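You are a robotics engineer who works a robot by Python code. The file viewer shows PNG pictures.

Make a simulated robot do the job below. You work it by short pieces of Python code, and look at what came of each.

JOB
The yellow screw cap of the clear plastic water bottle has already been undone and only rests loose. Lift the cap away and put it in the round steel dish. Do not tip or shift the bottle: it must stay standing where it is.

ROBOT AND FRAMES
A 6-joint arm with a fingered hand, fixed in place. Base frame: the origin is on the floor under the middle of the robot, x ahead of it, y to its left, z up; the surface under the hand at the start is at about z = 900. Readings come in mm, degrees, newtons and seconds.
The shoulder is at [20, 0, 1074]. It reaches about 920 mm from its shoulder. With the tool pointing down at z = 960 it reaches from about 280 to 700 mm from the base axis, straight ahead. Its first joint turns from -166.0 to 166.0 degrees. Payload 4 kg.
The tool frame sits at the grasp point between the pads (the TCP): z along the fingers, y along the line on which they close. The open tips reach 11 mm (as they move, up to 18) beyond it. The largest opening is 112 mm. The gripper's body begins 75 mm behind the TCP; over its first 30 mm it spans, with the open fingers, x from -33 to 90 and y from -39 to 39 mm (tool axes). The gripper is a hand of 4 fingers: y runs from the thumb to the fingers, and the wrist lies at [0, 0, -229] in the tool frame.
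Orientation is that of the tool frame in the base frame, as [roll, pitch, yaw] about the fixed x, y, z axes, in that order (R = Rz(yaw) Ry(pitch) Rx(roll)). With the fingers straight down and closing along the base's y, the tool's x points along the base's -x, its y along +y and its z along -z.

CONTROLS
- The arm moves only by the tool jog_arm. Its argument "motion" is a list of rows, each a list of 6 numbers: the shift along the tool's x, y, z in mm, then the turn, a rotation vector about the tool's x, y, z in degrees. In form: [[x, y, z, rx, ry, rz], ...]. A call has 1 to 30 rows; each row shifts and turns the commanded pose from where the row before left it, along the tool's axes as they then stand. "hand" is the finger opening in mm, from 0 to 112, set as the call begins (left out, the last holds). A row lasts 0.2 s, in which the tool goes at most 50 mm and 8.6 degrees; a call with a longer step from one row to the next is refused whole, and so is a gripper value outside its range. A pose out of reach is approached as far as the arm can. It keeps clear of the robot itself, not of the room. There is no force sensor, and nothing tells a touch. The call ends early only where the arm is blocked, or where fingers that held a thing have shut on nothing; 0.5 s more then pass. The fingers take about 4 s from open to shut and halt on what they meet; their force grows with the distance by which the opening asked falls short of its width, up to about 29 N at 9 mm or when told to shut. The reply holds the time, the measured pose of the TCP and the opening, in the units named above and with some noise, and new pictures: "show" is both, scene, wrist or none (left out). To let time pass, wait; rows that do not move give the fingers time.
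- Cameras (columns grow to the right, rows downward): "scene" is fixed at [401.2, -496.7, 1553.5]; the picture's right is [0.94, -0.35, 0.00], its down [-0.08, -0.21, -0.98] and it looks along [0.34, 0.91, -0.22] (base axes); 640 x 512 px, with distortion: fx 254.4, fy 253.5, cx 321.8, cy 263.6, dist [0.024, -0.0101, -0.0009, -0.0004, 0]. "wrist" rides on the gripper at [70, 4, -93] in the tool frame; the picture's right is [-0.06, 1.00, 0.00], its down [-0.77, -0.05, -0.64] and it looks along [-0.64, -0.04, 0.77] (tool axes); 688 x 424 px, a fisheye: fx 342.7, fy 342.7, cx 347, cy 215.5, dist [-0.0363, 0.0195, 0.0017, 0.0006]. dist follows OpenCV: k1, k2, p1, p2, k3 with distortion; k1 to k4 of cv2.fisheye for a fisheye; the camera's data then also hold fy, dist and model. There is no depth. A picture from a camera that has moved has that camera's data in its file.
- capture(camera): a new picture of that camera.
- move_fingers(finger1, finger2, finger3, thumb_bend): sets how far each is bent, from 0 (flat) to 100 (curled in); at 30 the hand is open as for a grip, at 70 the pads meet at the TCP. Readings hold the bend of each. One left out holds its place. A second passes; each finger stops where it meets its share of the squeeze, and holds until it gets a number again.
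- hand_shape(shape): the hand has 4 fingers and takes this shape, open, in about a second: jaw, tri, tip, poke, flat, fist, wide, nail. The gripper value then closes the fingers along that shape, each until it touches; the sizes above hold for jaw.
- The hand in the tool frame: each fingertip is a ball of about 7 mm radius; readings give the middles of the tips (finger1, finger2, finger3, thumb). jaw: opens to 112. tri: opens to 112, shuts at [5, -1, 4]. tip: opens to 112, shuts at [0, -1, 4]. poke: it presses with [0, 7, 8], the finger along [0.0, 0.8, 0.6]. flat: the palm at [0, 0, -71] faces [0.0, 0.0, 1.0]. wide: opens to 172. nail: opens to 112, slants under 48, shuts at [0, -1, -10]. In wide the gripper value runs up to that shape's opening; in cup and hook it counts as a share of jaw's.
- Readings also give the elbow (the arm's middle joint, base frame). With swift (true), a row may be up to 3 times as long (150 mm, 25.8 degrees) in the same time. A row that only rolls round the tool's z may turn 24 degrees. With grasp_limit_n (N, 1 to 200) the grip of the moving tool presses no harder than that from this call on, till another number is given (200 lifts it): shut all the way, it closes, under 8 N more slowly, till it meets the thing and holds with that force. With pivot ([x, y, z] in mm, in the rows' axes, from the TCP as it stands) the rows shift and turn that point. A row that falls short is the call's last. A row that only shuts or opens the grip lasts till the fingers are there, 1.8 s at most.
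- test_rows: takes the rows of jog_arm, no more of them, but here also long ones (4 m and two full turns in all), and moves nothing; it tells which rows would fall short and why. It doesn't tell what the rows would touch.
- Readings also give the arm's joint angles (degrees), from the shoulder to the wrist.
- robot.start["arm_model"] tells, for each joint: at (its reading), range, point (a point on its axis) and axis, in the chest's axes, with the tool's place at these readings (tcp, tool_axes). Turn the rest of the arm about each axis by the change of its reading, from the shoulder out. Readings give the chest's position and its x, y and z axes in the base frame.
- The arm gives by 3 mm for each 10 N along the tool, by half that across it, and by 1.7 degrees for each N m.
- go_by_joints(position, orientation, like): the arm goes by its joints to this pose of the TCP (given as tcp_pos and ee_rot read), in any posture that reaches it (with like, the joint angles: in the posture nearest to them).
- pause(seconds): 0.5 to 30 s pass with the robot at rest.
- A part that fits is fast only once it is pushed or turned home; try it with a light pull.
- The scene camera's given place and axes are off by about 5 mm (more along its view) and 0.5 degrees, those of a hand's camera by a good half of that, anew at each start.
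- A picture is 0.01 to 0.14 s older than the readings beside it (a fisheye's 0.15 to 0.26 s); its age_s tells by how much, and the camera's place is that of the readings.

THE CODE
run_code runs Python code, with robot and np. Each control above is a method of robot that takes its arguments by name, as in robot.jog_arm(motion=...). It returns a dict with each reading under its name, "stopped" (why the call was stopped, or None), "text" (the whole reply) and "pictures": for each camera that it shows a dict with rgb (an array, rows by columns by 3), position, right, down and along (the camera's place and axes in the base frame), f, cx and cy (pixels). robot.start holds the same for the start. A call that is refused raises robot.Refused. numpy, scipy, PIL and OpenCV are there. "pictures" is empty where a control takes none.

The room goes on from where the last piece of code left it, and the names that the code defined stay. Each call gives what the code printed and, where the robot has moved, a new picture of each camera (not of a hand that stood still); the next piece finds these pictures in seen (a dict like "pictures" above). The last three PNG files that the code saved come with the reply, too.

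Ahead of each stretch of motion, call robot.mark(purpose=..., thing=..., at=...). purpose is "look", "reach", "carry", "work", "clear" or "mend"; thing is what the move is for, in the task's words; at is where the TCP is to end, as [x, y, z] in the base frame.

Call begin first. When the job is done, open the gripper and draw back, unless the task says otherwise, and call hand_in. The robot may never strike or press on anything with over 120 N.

Request:
begin()

```text
The code runs in /workdir/runs/start0.
t: 0.0
tcp_pos: [155.9, 288.0, 1259.5]
ee_rot: [-180.0, 0.0, 180.0]
width: 112.1
shape: jaw
bend: [30.0, 30.0, 30.0, 30.0]
fingertips: [[19.4, 61.7, 5.3], [0.0, 62.0, 5.1], [-19.2, 61.7, 4.9], [0.3, -63.9, 2.4]]
joint angles: [-64.5, -3.2, 0.0, 95.6, -0.9, 87.7, -24.6]
elbow: [28.0, 14.8, 1462.0]
chest position: [1.1, 0.4, 1073.5]
chest axes: [[1.0, -0.0002, 0.0], [0.0002, 1.0, 0.0], [0.0, 0.0, 1.0]]
at 0 s; pictures: scene, wrist
```

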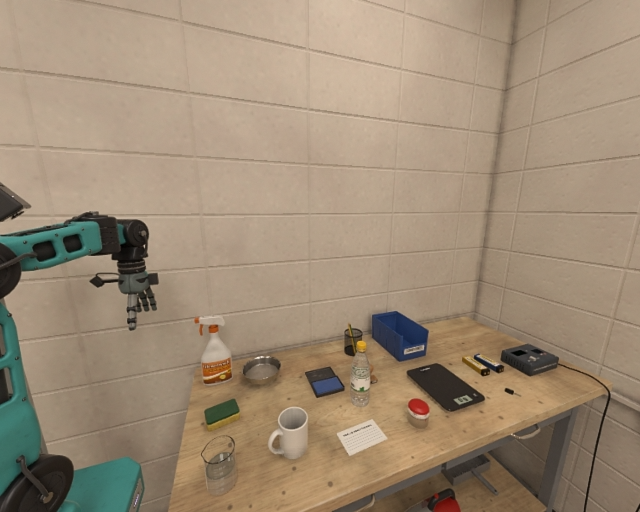

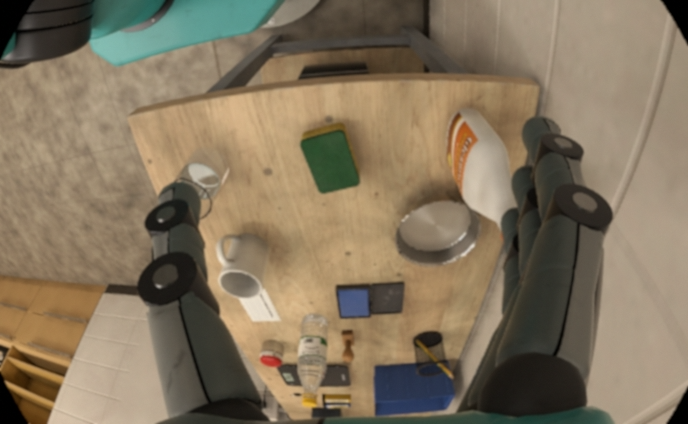

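```python
from PIL import Image
import cv2
s=robot.start
print(s.keys())
for k,p in s['pictures'].items():
    print(k,{a:b for a,b in p.items() if a!='rgb'})
print(s['arm_model'])
sc=s['pictures']['scene'];wr=s['pictures']['wrist']
Image.fromarray(sc['rgb']).crop((180,290,460,500)).resize((1400,1050),Image.BICUBIC).save('a.png')
Image.fromarray(wr['rgb']).crop((230,180,510,424)).resize((1400,1220),Image.BICUBIC).save('b.png')
```

```text
dict_keys(['stopped', 'text', 't', 'tcp_pos', 'ee_rot', 'width', 'shape', 'bend', 'fingertips', 'joint angles', 'elbow', 'chest position', 'chest axes', 'pictures', 'arm_model'])
scene {'position': array([ 401.2, -496.7, 1553.5]), 'right': array([ 0.9374, -0.3483,  0.    ]), 'down': array([-0.0766, -0.2062, -0.9755]), 'along': array([ 0.3397,  0.9144, -0.22  ]), 'f': 254.4, 'cx': 321.8, 'cy': 263.6, 'fy': 253.5, 'dist': array([ 0.024 , -0.0101, -0.0009, -0.0004,  0.    ]), 'model': 'radial', 'age_s': 0.09}
wrist {'position': array([  84.5,  292.2, 1355.4]), 'right': array([0.0635, 0.998 , 0.    ]), 'down': array([ 0.7653, -0.0487,  0.6417]), 'along': array([ 0.6404, -0.0407, -0.7669]), 'f': 342.7, 'cx': 347.0, 'cy': 215.5, 'fy': 342.7, 'dist': array([-0.0363,  0.0195,  0.0017,  0.0006]), 'model': 'fisheye', 'age_s': 0.209}
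{'at': [-64.47, -3.24, 0.0, 95.57, -0.95, 87.67, -24.57], 'range': [[-164.0, 164.0], [-84.0, 118.0], [0.0, 0.0], [2.0, 147.0], [-84.0, 84.0], [-115.0, 115.0], [-172.0, 172.0]], 'point': [[20.0, 0.0, -164.7], [20.0, 0.0, 0.0], [17.2, -5.9, 116.4], [26.6, 13.8, 390.0], [123.6, 217.0, 418.1], [155.9, 287.5, 415.0], [155.9, 287.6, 345.0]], 'axis': [[0.0, 0.0, -1.0], [-0.9023, 0.431, 0.0], [0.0, 0.0, 0.0], [-0.9023, 0.431, 0.0], [-0.0175, -0.0366, -0.9992], [-0.9094, 0.416, 0.0007], [-0.0006, 0.0004, -1.0]], 'slides': [False, False, False, False, False, False, False], 'tcp': [155.8, 287.6, 186.2], 'tool_axes': [[-1.0, 0.0003, 0.0006], [0.0003, 1.0, 0.0004], [-0.0006, 0.0004, -1.0]]}
at 0 s; pictures: a.png, b.png
```

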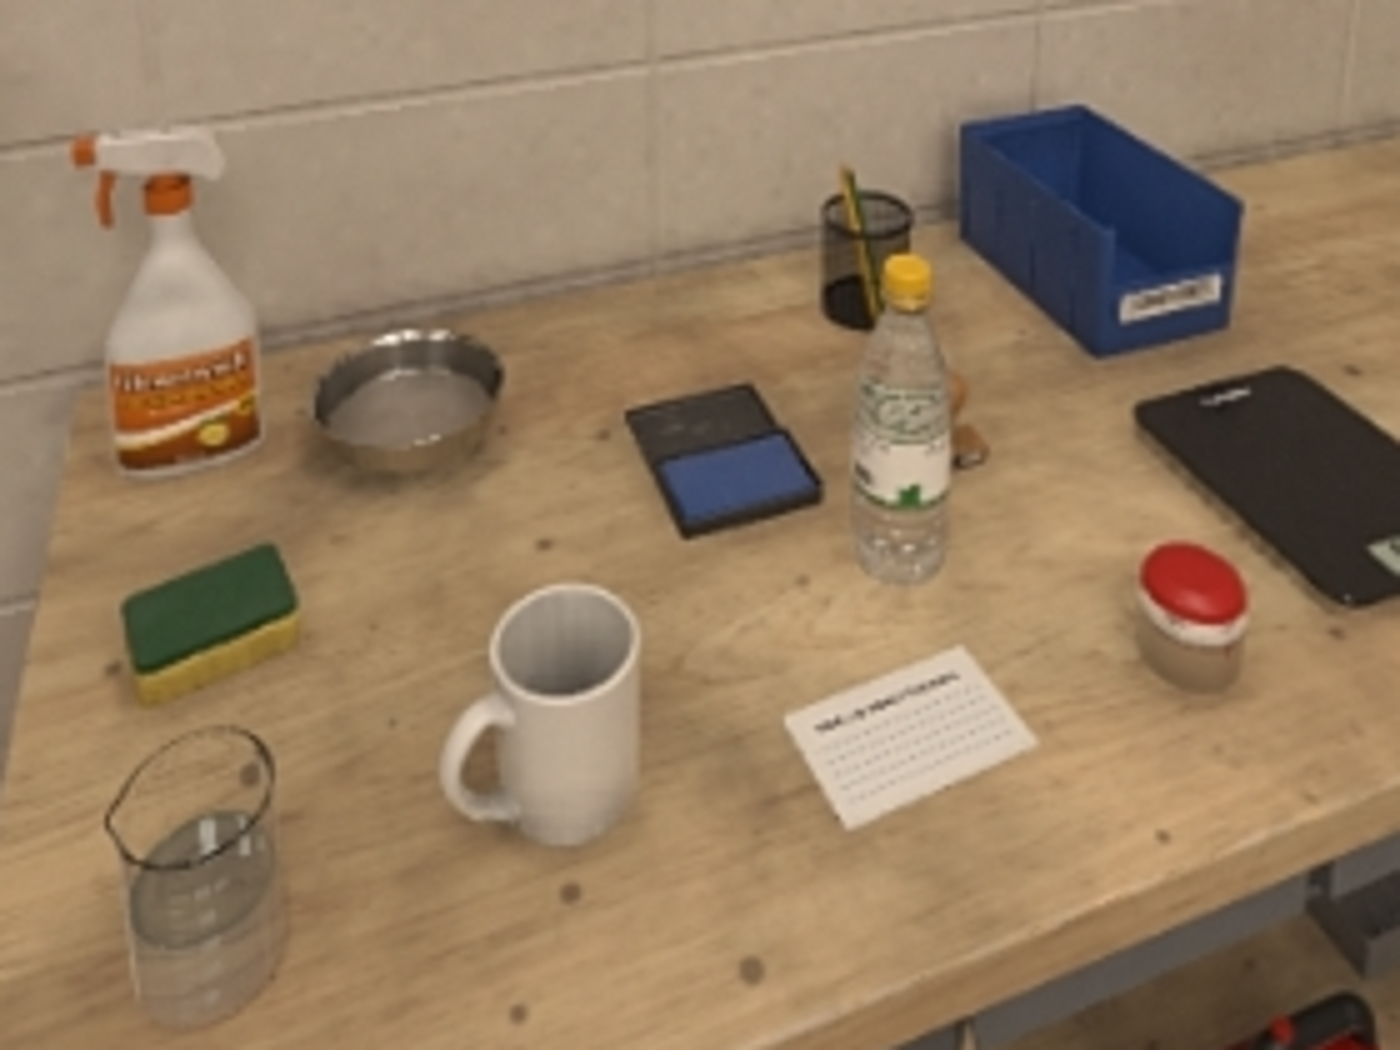

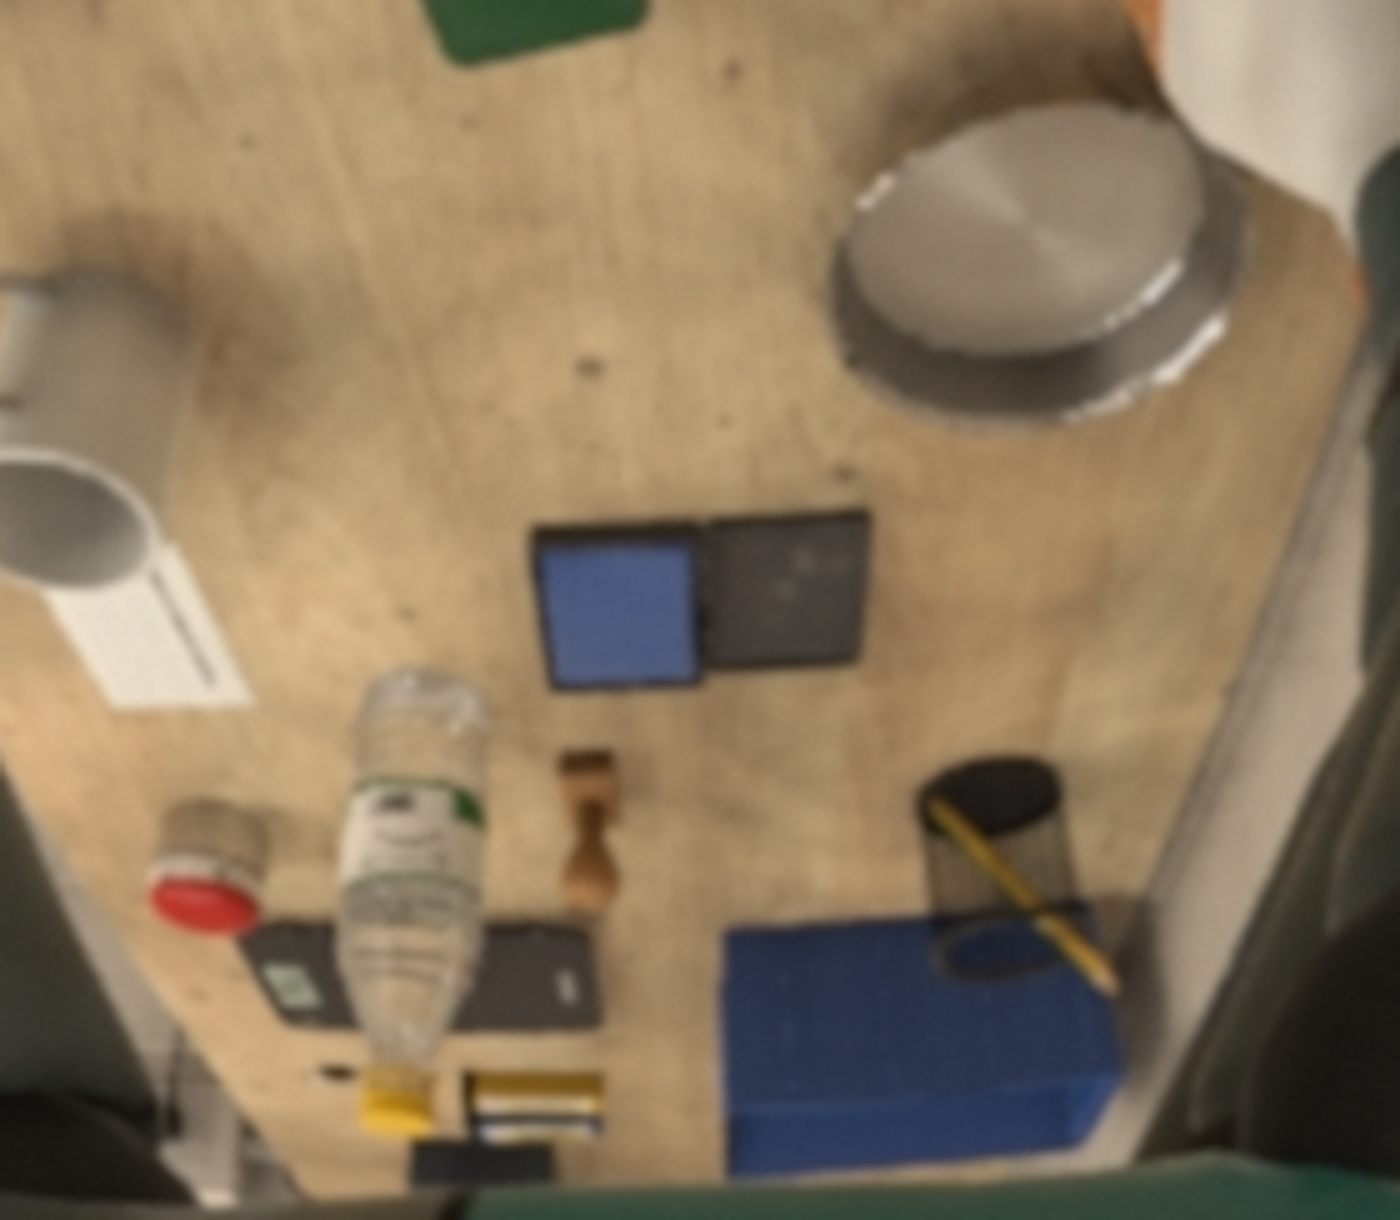

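```python
def K(p): return np.array([[p['f'],0,p['cx']],[0,p['fy'],p['cy']],[0,0,1.]])
def Rm(p): return np.array([p['right'],p['down'],p['along']]).T
def ray(p,u,v):
    pt=np.array([[[u,v]]],float)
    if p['model']=='fisheye': n=cv2.fisheye.undistortPoints(pt,K(p),np.array(p['dist']))[0,0]
    else: n=cv2.undistortPoints(pt,K(p),np.array(p['dist']))[0,0]
    d=Rm(p)@np.array([n[0],n[1],1]); return np.array(p['position'],float),d/np.linalg.norm(d)
def proj(p,X):
    X=np.atleast_2d(np.array(X,float)); c=(X-p['position'])@Rm(p)
    if p['model']=='fisheye': o=cv2.fisheye.projectPoints(c[:,None,:],np.zeros(3),np.zeros(3),K(p),np.array(p['dist']))[0]
    else: o=cv2.projectPoints(c[:,None,:],np.zeros(3),np.zeros(3),K(p),np.array(p['dist']))[0]
    return o[:,0,:]
def tri(*rs):
    A=np.zeros((3,3));b=np.zeros(3)
    for o,d in rs:
        M=np.eye(3)-np.outer(d,d);A+=M;b+=M@o
    X=np.linalg.solve(A,b)
    return X.round(1),[round(float(np.linalg.norm(np.cross(X-o,d))),1) for o,d in rs]
def onz(r,z):
    o,d=r; return (o+d*(z-o[2])/d[2]).round(1)
S=lambda x,y: ray(sc,180+x/5-.5,290+y/5-.5)
W=lambda x,y: ray(wr,230+x/5-.5,180+y/5-.5)
for n,a,b in [('captop',(908,265),(398,1120)),('capmid',(908,278),(398,1105)),('knot',(545,544),(590,368)),('knot2',(603,435),(845,472)),('knot3',(802,580),(406,612)),('card',(963,646),(252,703)),('card2',(1039,742),(113,707)),('dishbottom',(408,415),(1025,228)),('base',(900,555),(425,705)),('red',(1194,580),(205,905)),('padblue',(740,478),(620,612)),('pentop',(868,212),(1012,940))]:
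    print(n,tri(S(*a),W(*b)),onz(S(*a),900),onz(W(*b),900))
print(proj(sc,[[155.9,288-64,1257],[155.9,288+62,1254],[155.9+19,288+62,1254]]))
Image.fromarray(sc['rgb']).crop((80,230,200,350)).resize((960,960),Image.BICUBIC).save('a.png')
Image.fromarray(sc['rgb']).crop((335,330,385,410)).resize((750,1200),Image.BICUBIC).save('b.png')
```

```text
captop (array([ 785.3,  167.2, 1120.2]), [2.4, 2.4]) [976.4 498.5 900. ] [1455.3   49.7  900. ]
capmid (array([ 785.3,  166.4, 1112.2]), [3.3, 3.3]) [964.7 477.4 900. ] [1414.8   56.2  900. ]
knot (array([559.9, 262.5, 897.7]), [0.9, 0.9]) [558.6 258.8 900. ] [558.6 263.  900. ]
knot2 (array([630.3, 363.9, 896.3]), [1.9, 1.9]) [627.5 356.4 900. ] [628.6 364.3 900. ]
knot3 (array([714. , 168.8, 899.4]), [1.4, 1.4]) [712.4 166.7 900. ] [715.4 169.3 900. ]
card (array([784.6,  81.2, 903.5]), [1.8, 1.8]) [784.8  82.4 900. ] [793.1  79.7 900. ]
card2 (array([789.3,   6.9, 904.5]), [1.9, 1.9]) [790.1   8.6 900. ] [799.4   4.  900. ]
dishbottom (array([487. , 421.9, 910.3]), [1.0, 1.0]) [487.7 435.2 900. ] [497.6 425.5 900. ]
base (array([787.5, 166.6, 901.2]), [3.5, 3.5]) [784.8 163.8 900. ] [795.3 167.  900. ]
red (array([914.5,  30.8, 954.6]), [2.2, 2.2]) [958.5  76.4 900. ] [1033.    -5.1  900. ]
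padblue (array([707.8, 266.4, 907.3]), [1.4, 1.4]) [710.  273.3 900. ] [720.2 266.5 900. ]
pentop (array([909.7, 458.3, 991.8]), [2.7, 2.7]) [989.4 608.6 900. ] [1126.   502.8  900. ]
[[128.68487668 327.21870197]
 [143.56957918 309.61205009]
 [151.17568089 308.71662548]]
at 0 s; pictures: a.png, b.png
```

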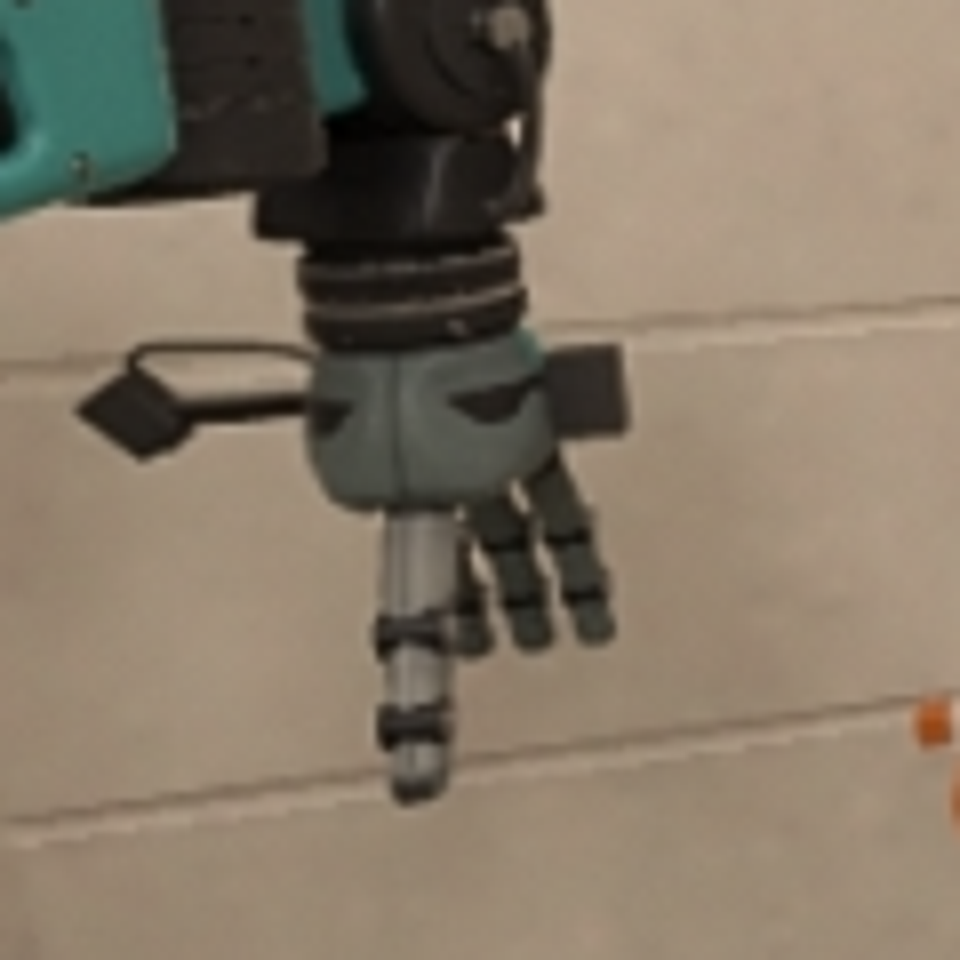

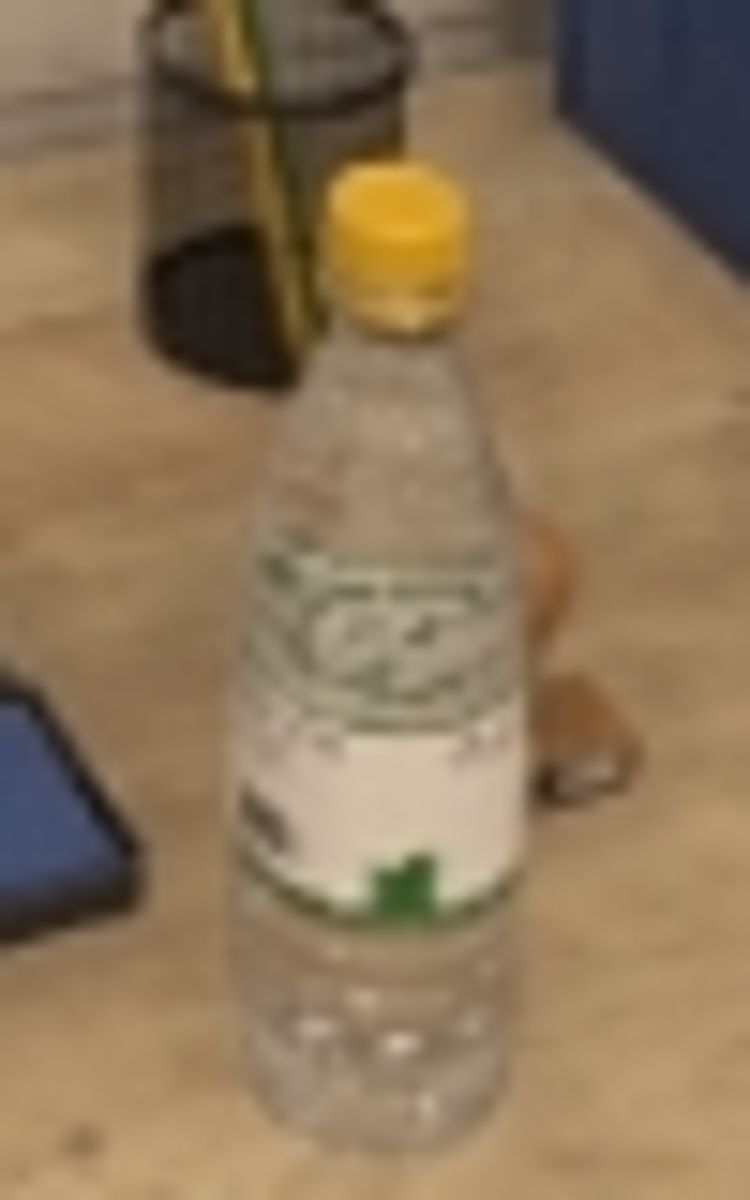

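```python
from scipy.optimize import least_squares
from scipy.spatial.transform import Rotation as Rot, Slerp
rimS=[(315,405),(330,368),(375,340),(420,333),(470,340),(503,372),(490,410),(440,440),(380,448),(335,435)]
rimW=[(832,290),(850,365),(920,410),(1010,426),(1100,415),(1180,375),(1235,305),(1252,230),(870,195)]
def res(p):
    r=[]
    for a in rimS: r.append(np.linalg.norm(onz_(S(*a),p[2])[:2]-p[:2])-p[3])
    for a in rimW: r.append(np.linalg.norm(onz_(W(*a),p[2])[:2]-p[:2])-p[3])
    return r
def onz_(r,z):
    o,d=r; return o+d*(z-o[2])/d[2]
f=least_squares(res,[490,425,935,65]);print(f.x,np.round(f.fun,1))
for a in [(850,255),(1205,190),(1020,355),(1080,103),(1025,228)]: print(onz(W(*a),902))
print('spray base',onz(S(120,475),900),onz(S(262,445),900),onz(S(190,450),900))
for a in [(170,190),(75,150),(225,150),(170,130)]:
    o,d=S(*a); print([ (o+d*(y-o[1])/d[1]).round() for y in (420,450)])
print(onz(ray(wr,450,125),900),onz(ray(wr,465,108),900),onz(ray(wr,450,165),900))
print('wall',onz(S(500,295),900),onz(S(800,245),900),onz(ray(wr,540,90),900))
print('mug',tri(S(565,642),W(60,520)))
Image.fromarray(wr['rgb']).crop((380,80,580,280)).resize((1000,1000),Image.BICUBIC).save('b.png')
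```

```text
[491.81792635 425.39714662 933.20811896  75.41938915] [-1.5 -0.5  0.2 -4.3 -6.5 -5.  -1.4  0.6  0.8 -0.3 -0.3  1.5 -0.2  1.1
  4.9  6.   2.5  1.3  1.3]
[504.4 360.6 902. ]
[482.1 492.4 902. ]
[562.4 430.4 902. ]
[439.5 438.9 902. ]
[495.8 424.9 902. ]
spray base [277.7 440.  900. ] [377.5 438.2 900. ] [325.7 451.7 900. ]
[array([ 332.,  420., 1132.]), array([ 330.,  450., 1118.])]
[array([ 275.,  420., 1172.]), array([ 271.,  450., 1159.])]
[array([ 370.,  420., 1156.]), array([ 369.,  450., 1143.])]
[array([ 336.,  420., 1177.]), array([ 333.,  450., 1165.])]
[298.9 432.6 900. ] [270.6 453.8 900. ] [370.  439.4 900. ]
wall [591.2 584.5 900. ] [893.1 570.5 900. ] [234.6 577.5 900. ]
mug (array([530.5,  77.8, 992.8]), [0.5, 0.5])
at 0 s; pictures: b.png
```

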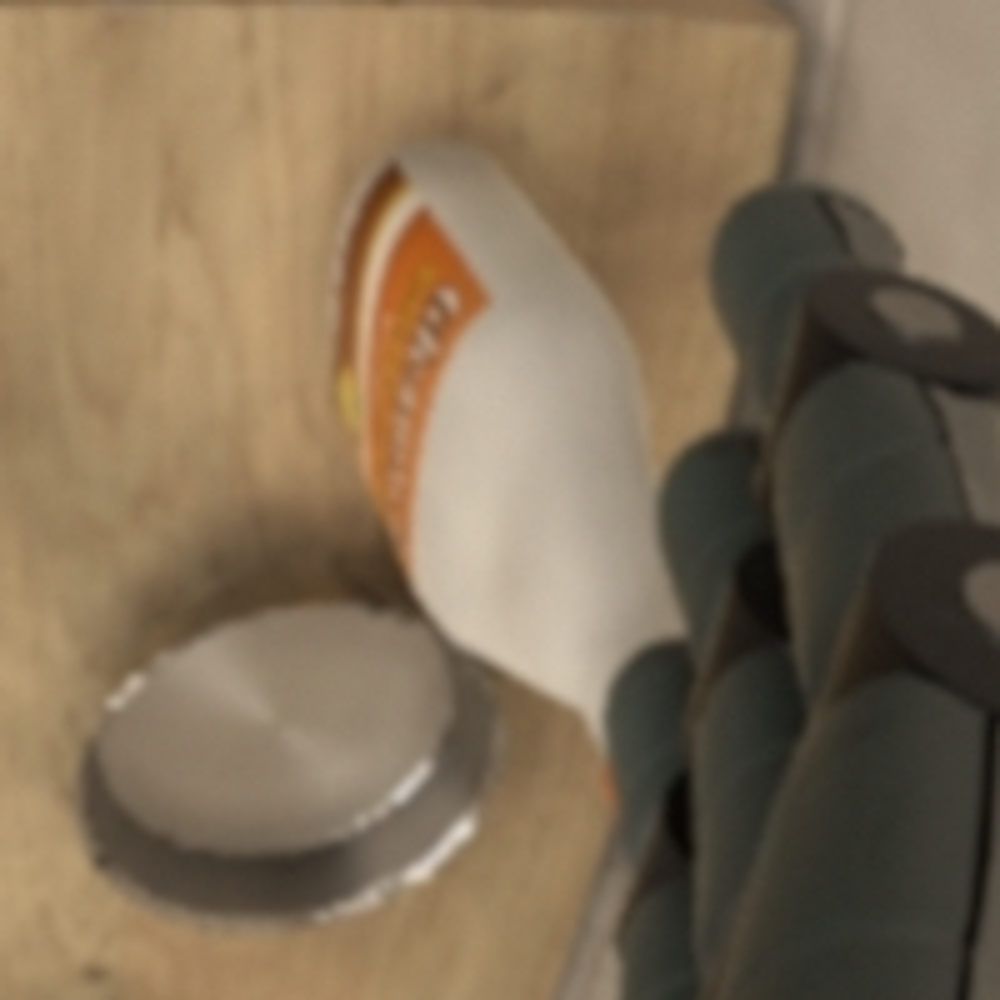

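```python
def ori(az,th):
    a,t=np.radians([az,th]); z=np.array([np.cos(t)*np.cos(a),np.cos(t)*np.sin(a),-np.sin(t)]); y=np.array([-np.sin(a),np.cos(a),0])
    return Rot.from_matrix(np.array([np.cross(y,z),y,z]).T)
def pose(r): return np.array(r['tcp_pos'],float),Rot.from_euler('xyz',r['ee_rot'],degrees=True)
def rows_of(poses):
    rows=[]
    for (p0,R0),(p1,R1) in zip(poses[:-1],poses[1:]):
        rows.append([float(v) for v in np.r_[R0.inv().apply(p1-p0),(R0.inv()*R1).as_rotvec(degrees=True)]])
    return rows
def line(a,b,n,ease=True):
    sl=Slerp([0,1],Rot.concatenate([a[1],b[1]])); out=[]
    for i in range(n+1):
        u=i/n
        if ease: u=u*u*(3-2*u)
        out.append((a[0]+(b[0]-a[0])*u,sl(u)))
    return out
cur=pose(robot.start)
cap=np.array([785.3,167,1113.])
Rg=ori(12.3,50); zt=Rg.apply([0,0,1])
pre=(cap-80*zt+[0,0,35],Rg)
g=(cap-9*zt,Rg); up=(g[0]+[0,0,40],Rg)
Rd=ori(55,58)
d1=(np.array([494,425,1000.]),Rd); d2=(np.array([492,421,918.]),Rd)
print(pre[0])
print(robot.test_rows(motion=rows_of([cur,pre,g,up,d1,d2]))['text'])
```

```text
[ 735.05737685  156.04533658 1209.28355545]
every row is in reach
fingertips at the last pose, as now bent (base frame): [[433.0, 445.0, 905.0], [443.0, 458.0, 915.0], [452.0, 471.0, 925.0], [545.0, 385.0, 916.0]]
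at 0 s; pictures: scene, wrist
```

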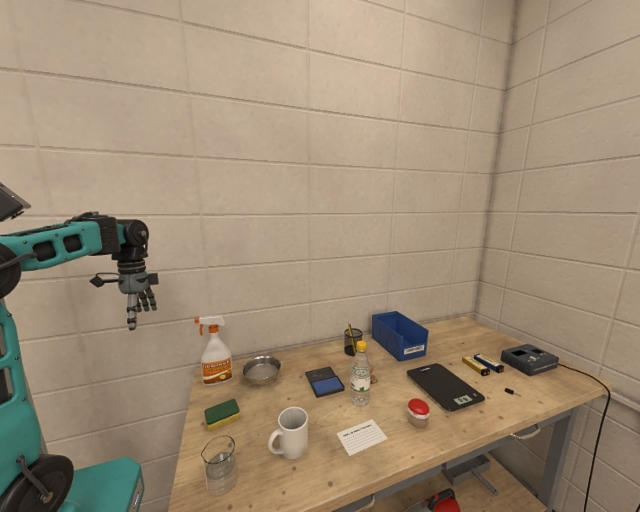

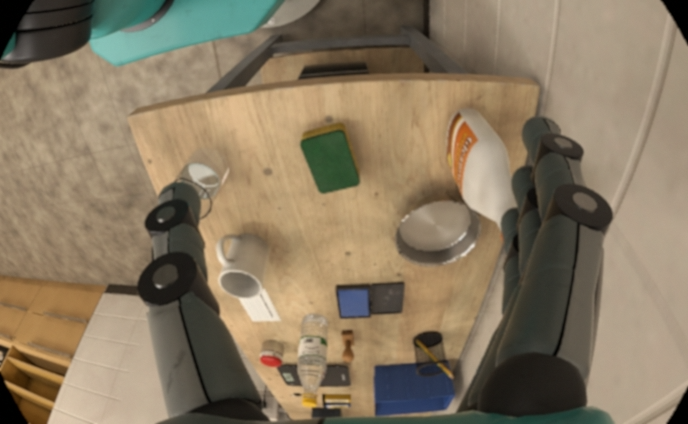

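```python
pre=(cap-80*zt+[0,0,25],Rg)
robot.mark(purpose='reach',thing='yellow screw cap',at=[float(v) for v in g[0].round()])
r=robot.hand_shape(shape='tip'); print(r['text'])
cur=(np.array([155.9,287.8,1259.8]),ori(0,90))
r=robot.jog_arm(motion=rows_of(line(cur,pre,20)),hand=60,show='both'); print(r['text'])
cmd=pre; r1=r
```

```text
t: 0.9
tcp_pos: [155.9, 288.0, 1259.5]
ee_rot: [-180.0, 0.0, 180.0]
width: 112.1
shape: tip
bend: [3.0, 30.0, 3.0, 26.0]
fingertips: [[19.1, 84.5, -9.1], [0.0, 62.0, 5.1], [-18.6, 84.7, -8.5], [0.3, -63.9, 2.4]]
joint angles: [-64.5, -3.2, 0.0, 95.6, -1.0, 87.7, -24.6]
elbow: [28.0, 14.8, 1462.0]
chest position: [1.1, 0.4, 1073.5]
chest axes: [[1.0, 0.0, 0.0], [0.0, 1.0, 0.0], [0.0, 0.0, 1.0]]
t: 5.4
tcp_pos: [735.5, 155.8, 1199.6]
ee_rot: [179.9, 40.0, -168.0]
width: 59.8
shape: tip
bend: [6.0, 49.0, 6.0, 49.0]
fingertips: [[18.8, 81.1, -7.7], [-0.6, 36.6, 4.6], [-19.2, 82.1, -7.1], [-0.2, -38.1, 3.0]]
joint angles: [-12.3, 40.9, 0.0, 50.3, 0.1, 48.8, -89.8]
elbow: [299.7, 57.7, 1345.5]
joints allow a turn about the tool's z of: [260.0, -80.0]
chest position: [1.1, 0.4, 1073.5]
chest axes: [[1.0, 0.0, 0.0], [0.0, 1.0, 0.0], [0.0, 0.0, 1.0]]
at 5 s; pictures: scene, wrist
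```

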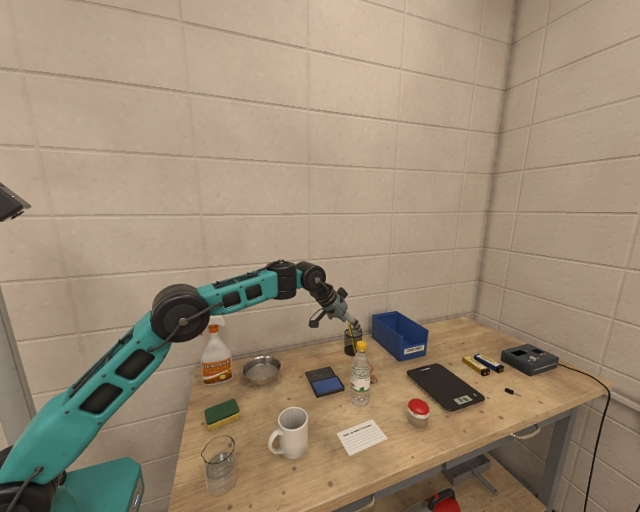

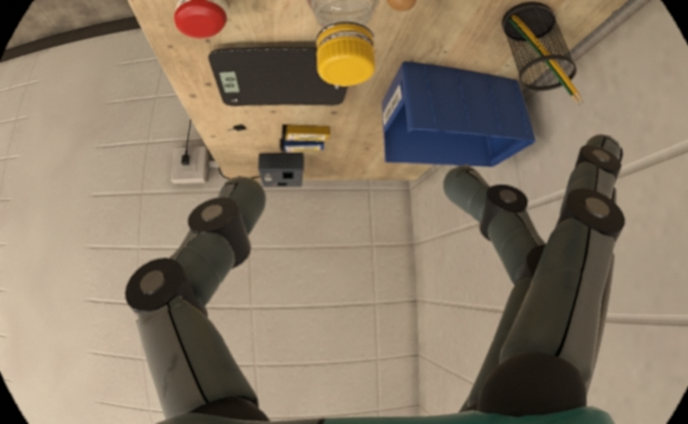

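```python
w1=seen['wrist']; s1=seen['scene']
print({a:b for a,b in w1.items() if a!='rgb'})
def circ(c,r,n=60):
    t=np.linspace(0,2*np.pi,n); return np.c_[c[0]+r*np.cos(t),c[1]+r*np.sin(t),np.full(n,c[2])]
def view(p,box,k,pts=[],name='a.png'):
    im=np.array(Image.fromarray(p['rgb']).crop(box).resize(((box[2]-box[0])*k,(box[3]-box[1])*k),Image.BICUBIC))
    for P,col in pts:
        for u,v in proj(p,P): cv2.circle(im,(int(round((u+.5-box[0])*k)),int(round((v+.5-box[1])*k))),2,col,-1)
    Image.fromarray(im).save(name)
def tips(r):
    p,R=pose(r); return p+R.apply(np.array(r['fingertips']))
view(w1,(295,0,395,100),10,[(circ([785.3,167,1120],15.5),(255,0,0))],'a.png')
view(w1,(200,140,520,260),4,[(tips(r1),(255,0,0))],'b.png')
view(s1,(300,280,390,370),11,[(tips(r1),(255,0,0))],'c.png')
```

```text
{'position': array([ 623.2,  136.2, 1226.5]), 'right': array([-0.16  ,  0.9862,  0.0426]), 'down': array([ 0.1799, -0.0133,  0.9836]), 'along': array([ 0.9706,  0.165 , -0.1752]), 'f': 342.7, 'cx': 347.0, 'cy': 215.5, 'fy': 342.7, 'dist': array([-0.0363,  0.0195,  0.0017,  0.0006]), 'model': 'fisheye', 'age_s': 0.224}
at 5 s; pictures: a.png, b.png, c.png
```

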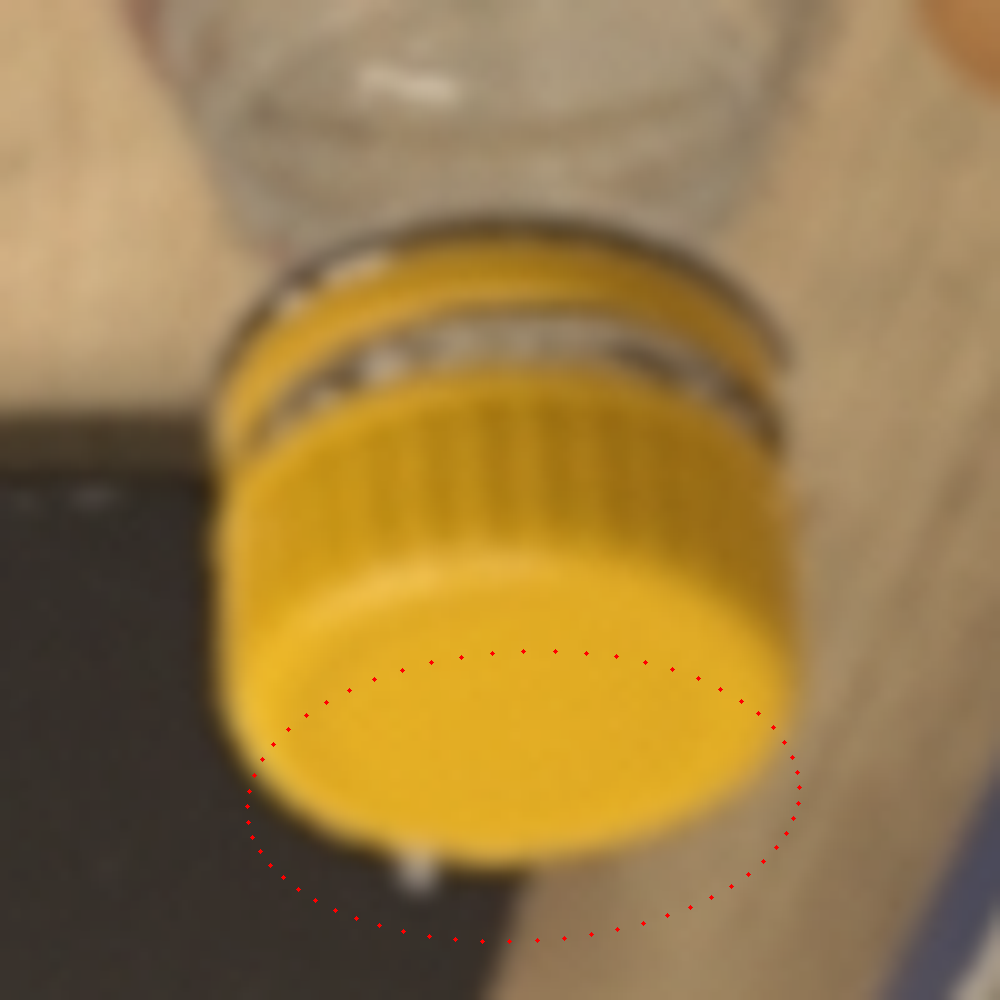

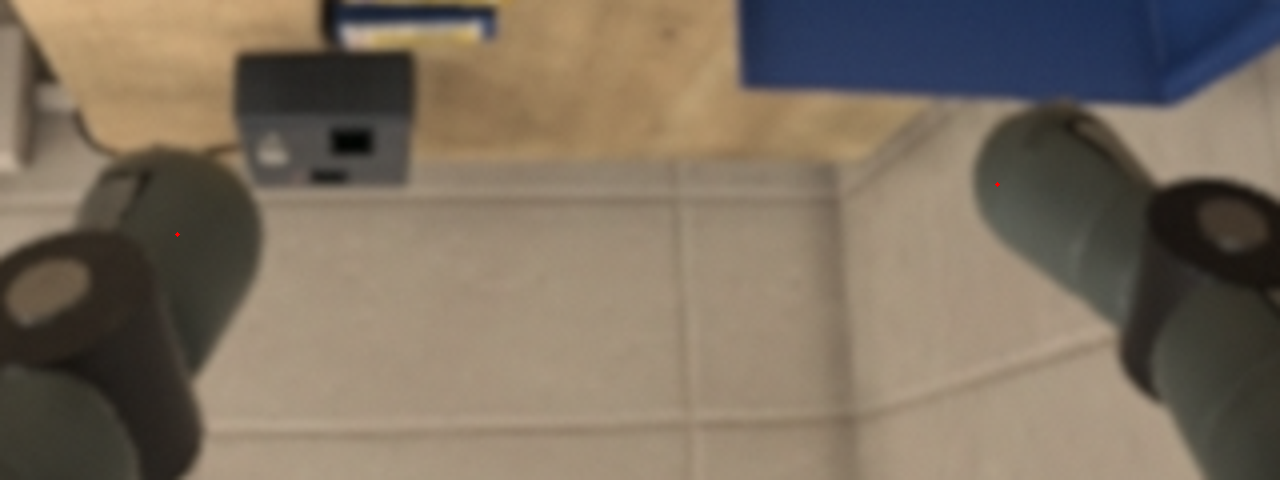

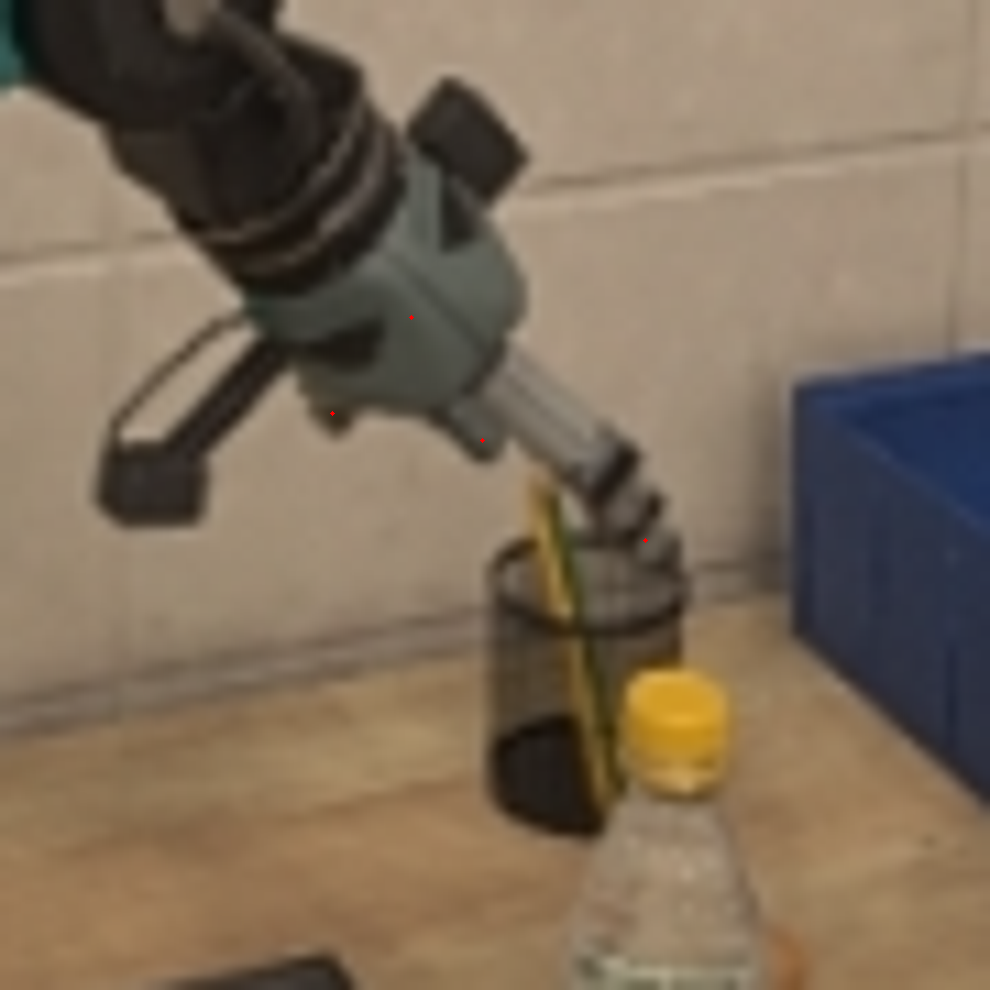

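```python
c=robot.capture(camera='wrist'); print(c['text']); w1b=c['pictures']['wrist']
def ball(p,X,r=7,n=40):
    d=X-p['position'];d/=np.linalg.norm(d);a=np.cross(d,[0,0,1]);a/=np.linalg.norm(a);b=np.cross(d,a)
    t=np.linspace(0,2*np.pi,n);return X+r*(np.outer(np.cos(t),a)+np.outer(np.sin(t),b))
view(wr,(130,90,630,330),3,[(ball(wr,X),(255,0,0)) for X in tips(robot.start)],'a.png')
view(w1b,(130,90,650,330),3,[(ball(w1b,X),(255,0,0)) for X in tips(r1)],'b.png')
```

```text
taken
at 5 s; pictures: a.png, b.png
```

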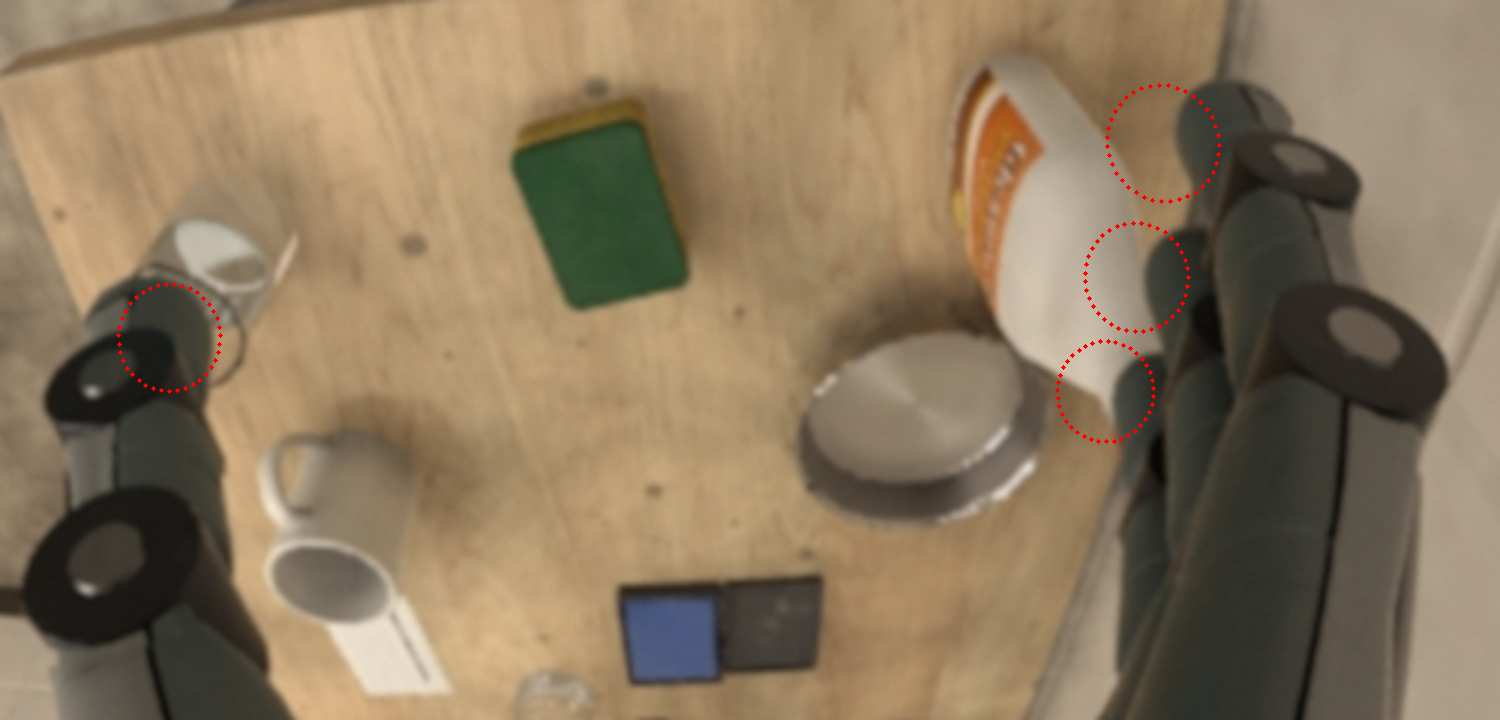

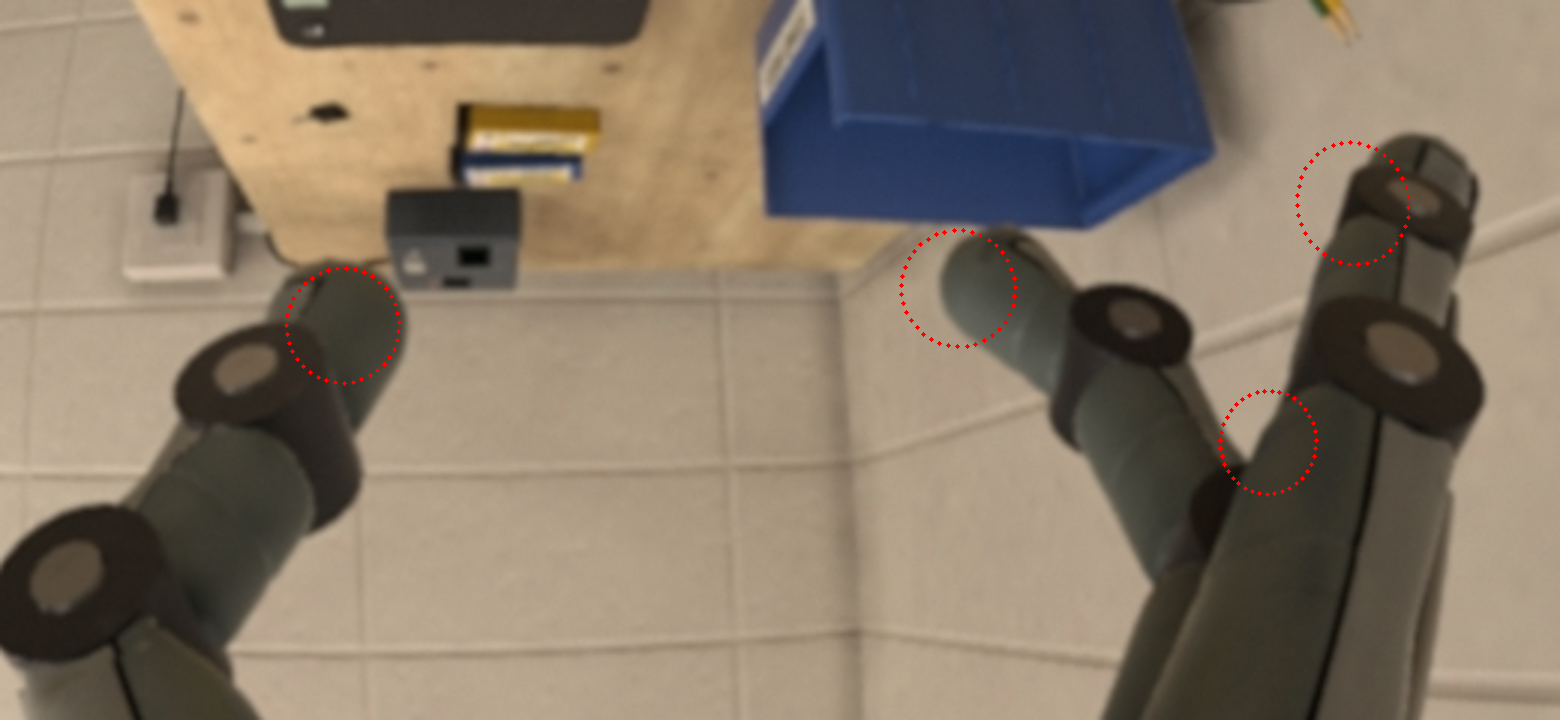

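```python
view(w1b,(160,0,600,200),4,[],'a.png')
view(sc,(330,300,570,440),7,[],'b.png')
view(wr,(250,320,470,424),8,[],'c.png')
```

```text
at 5 s; pictures: a.png, b.png, c.png
```

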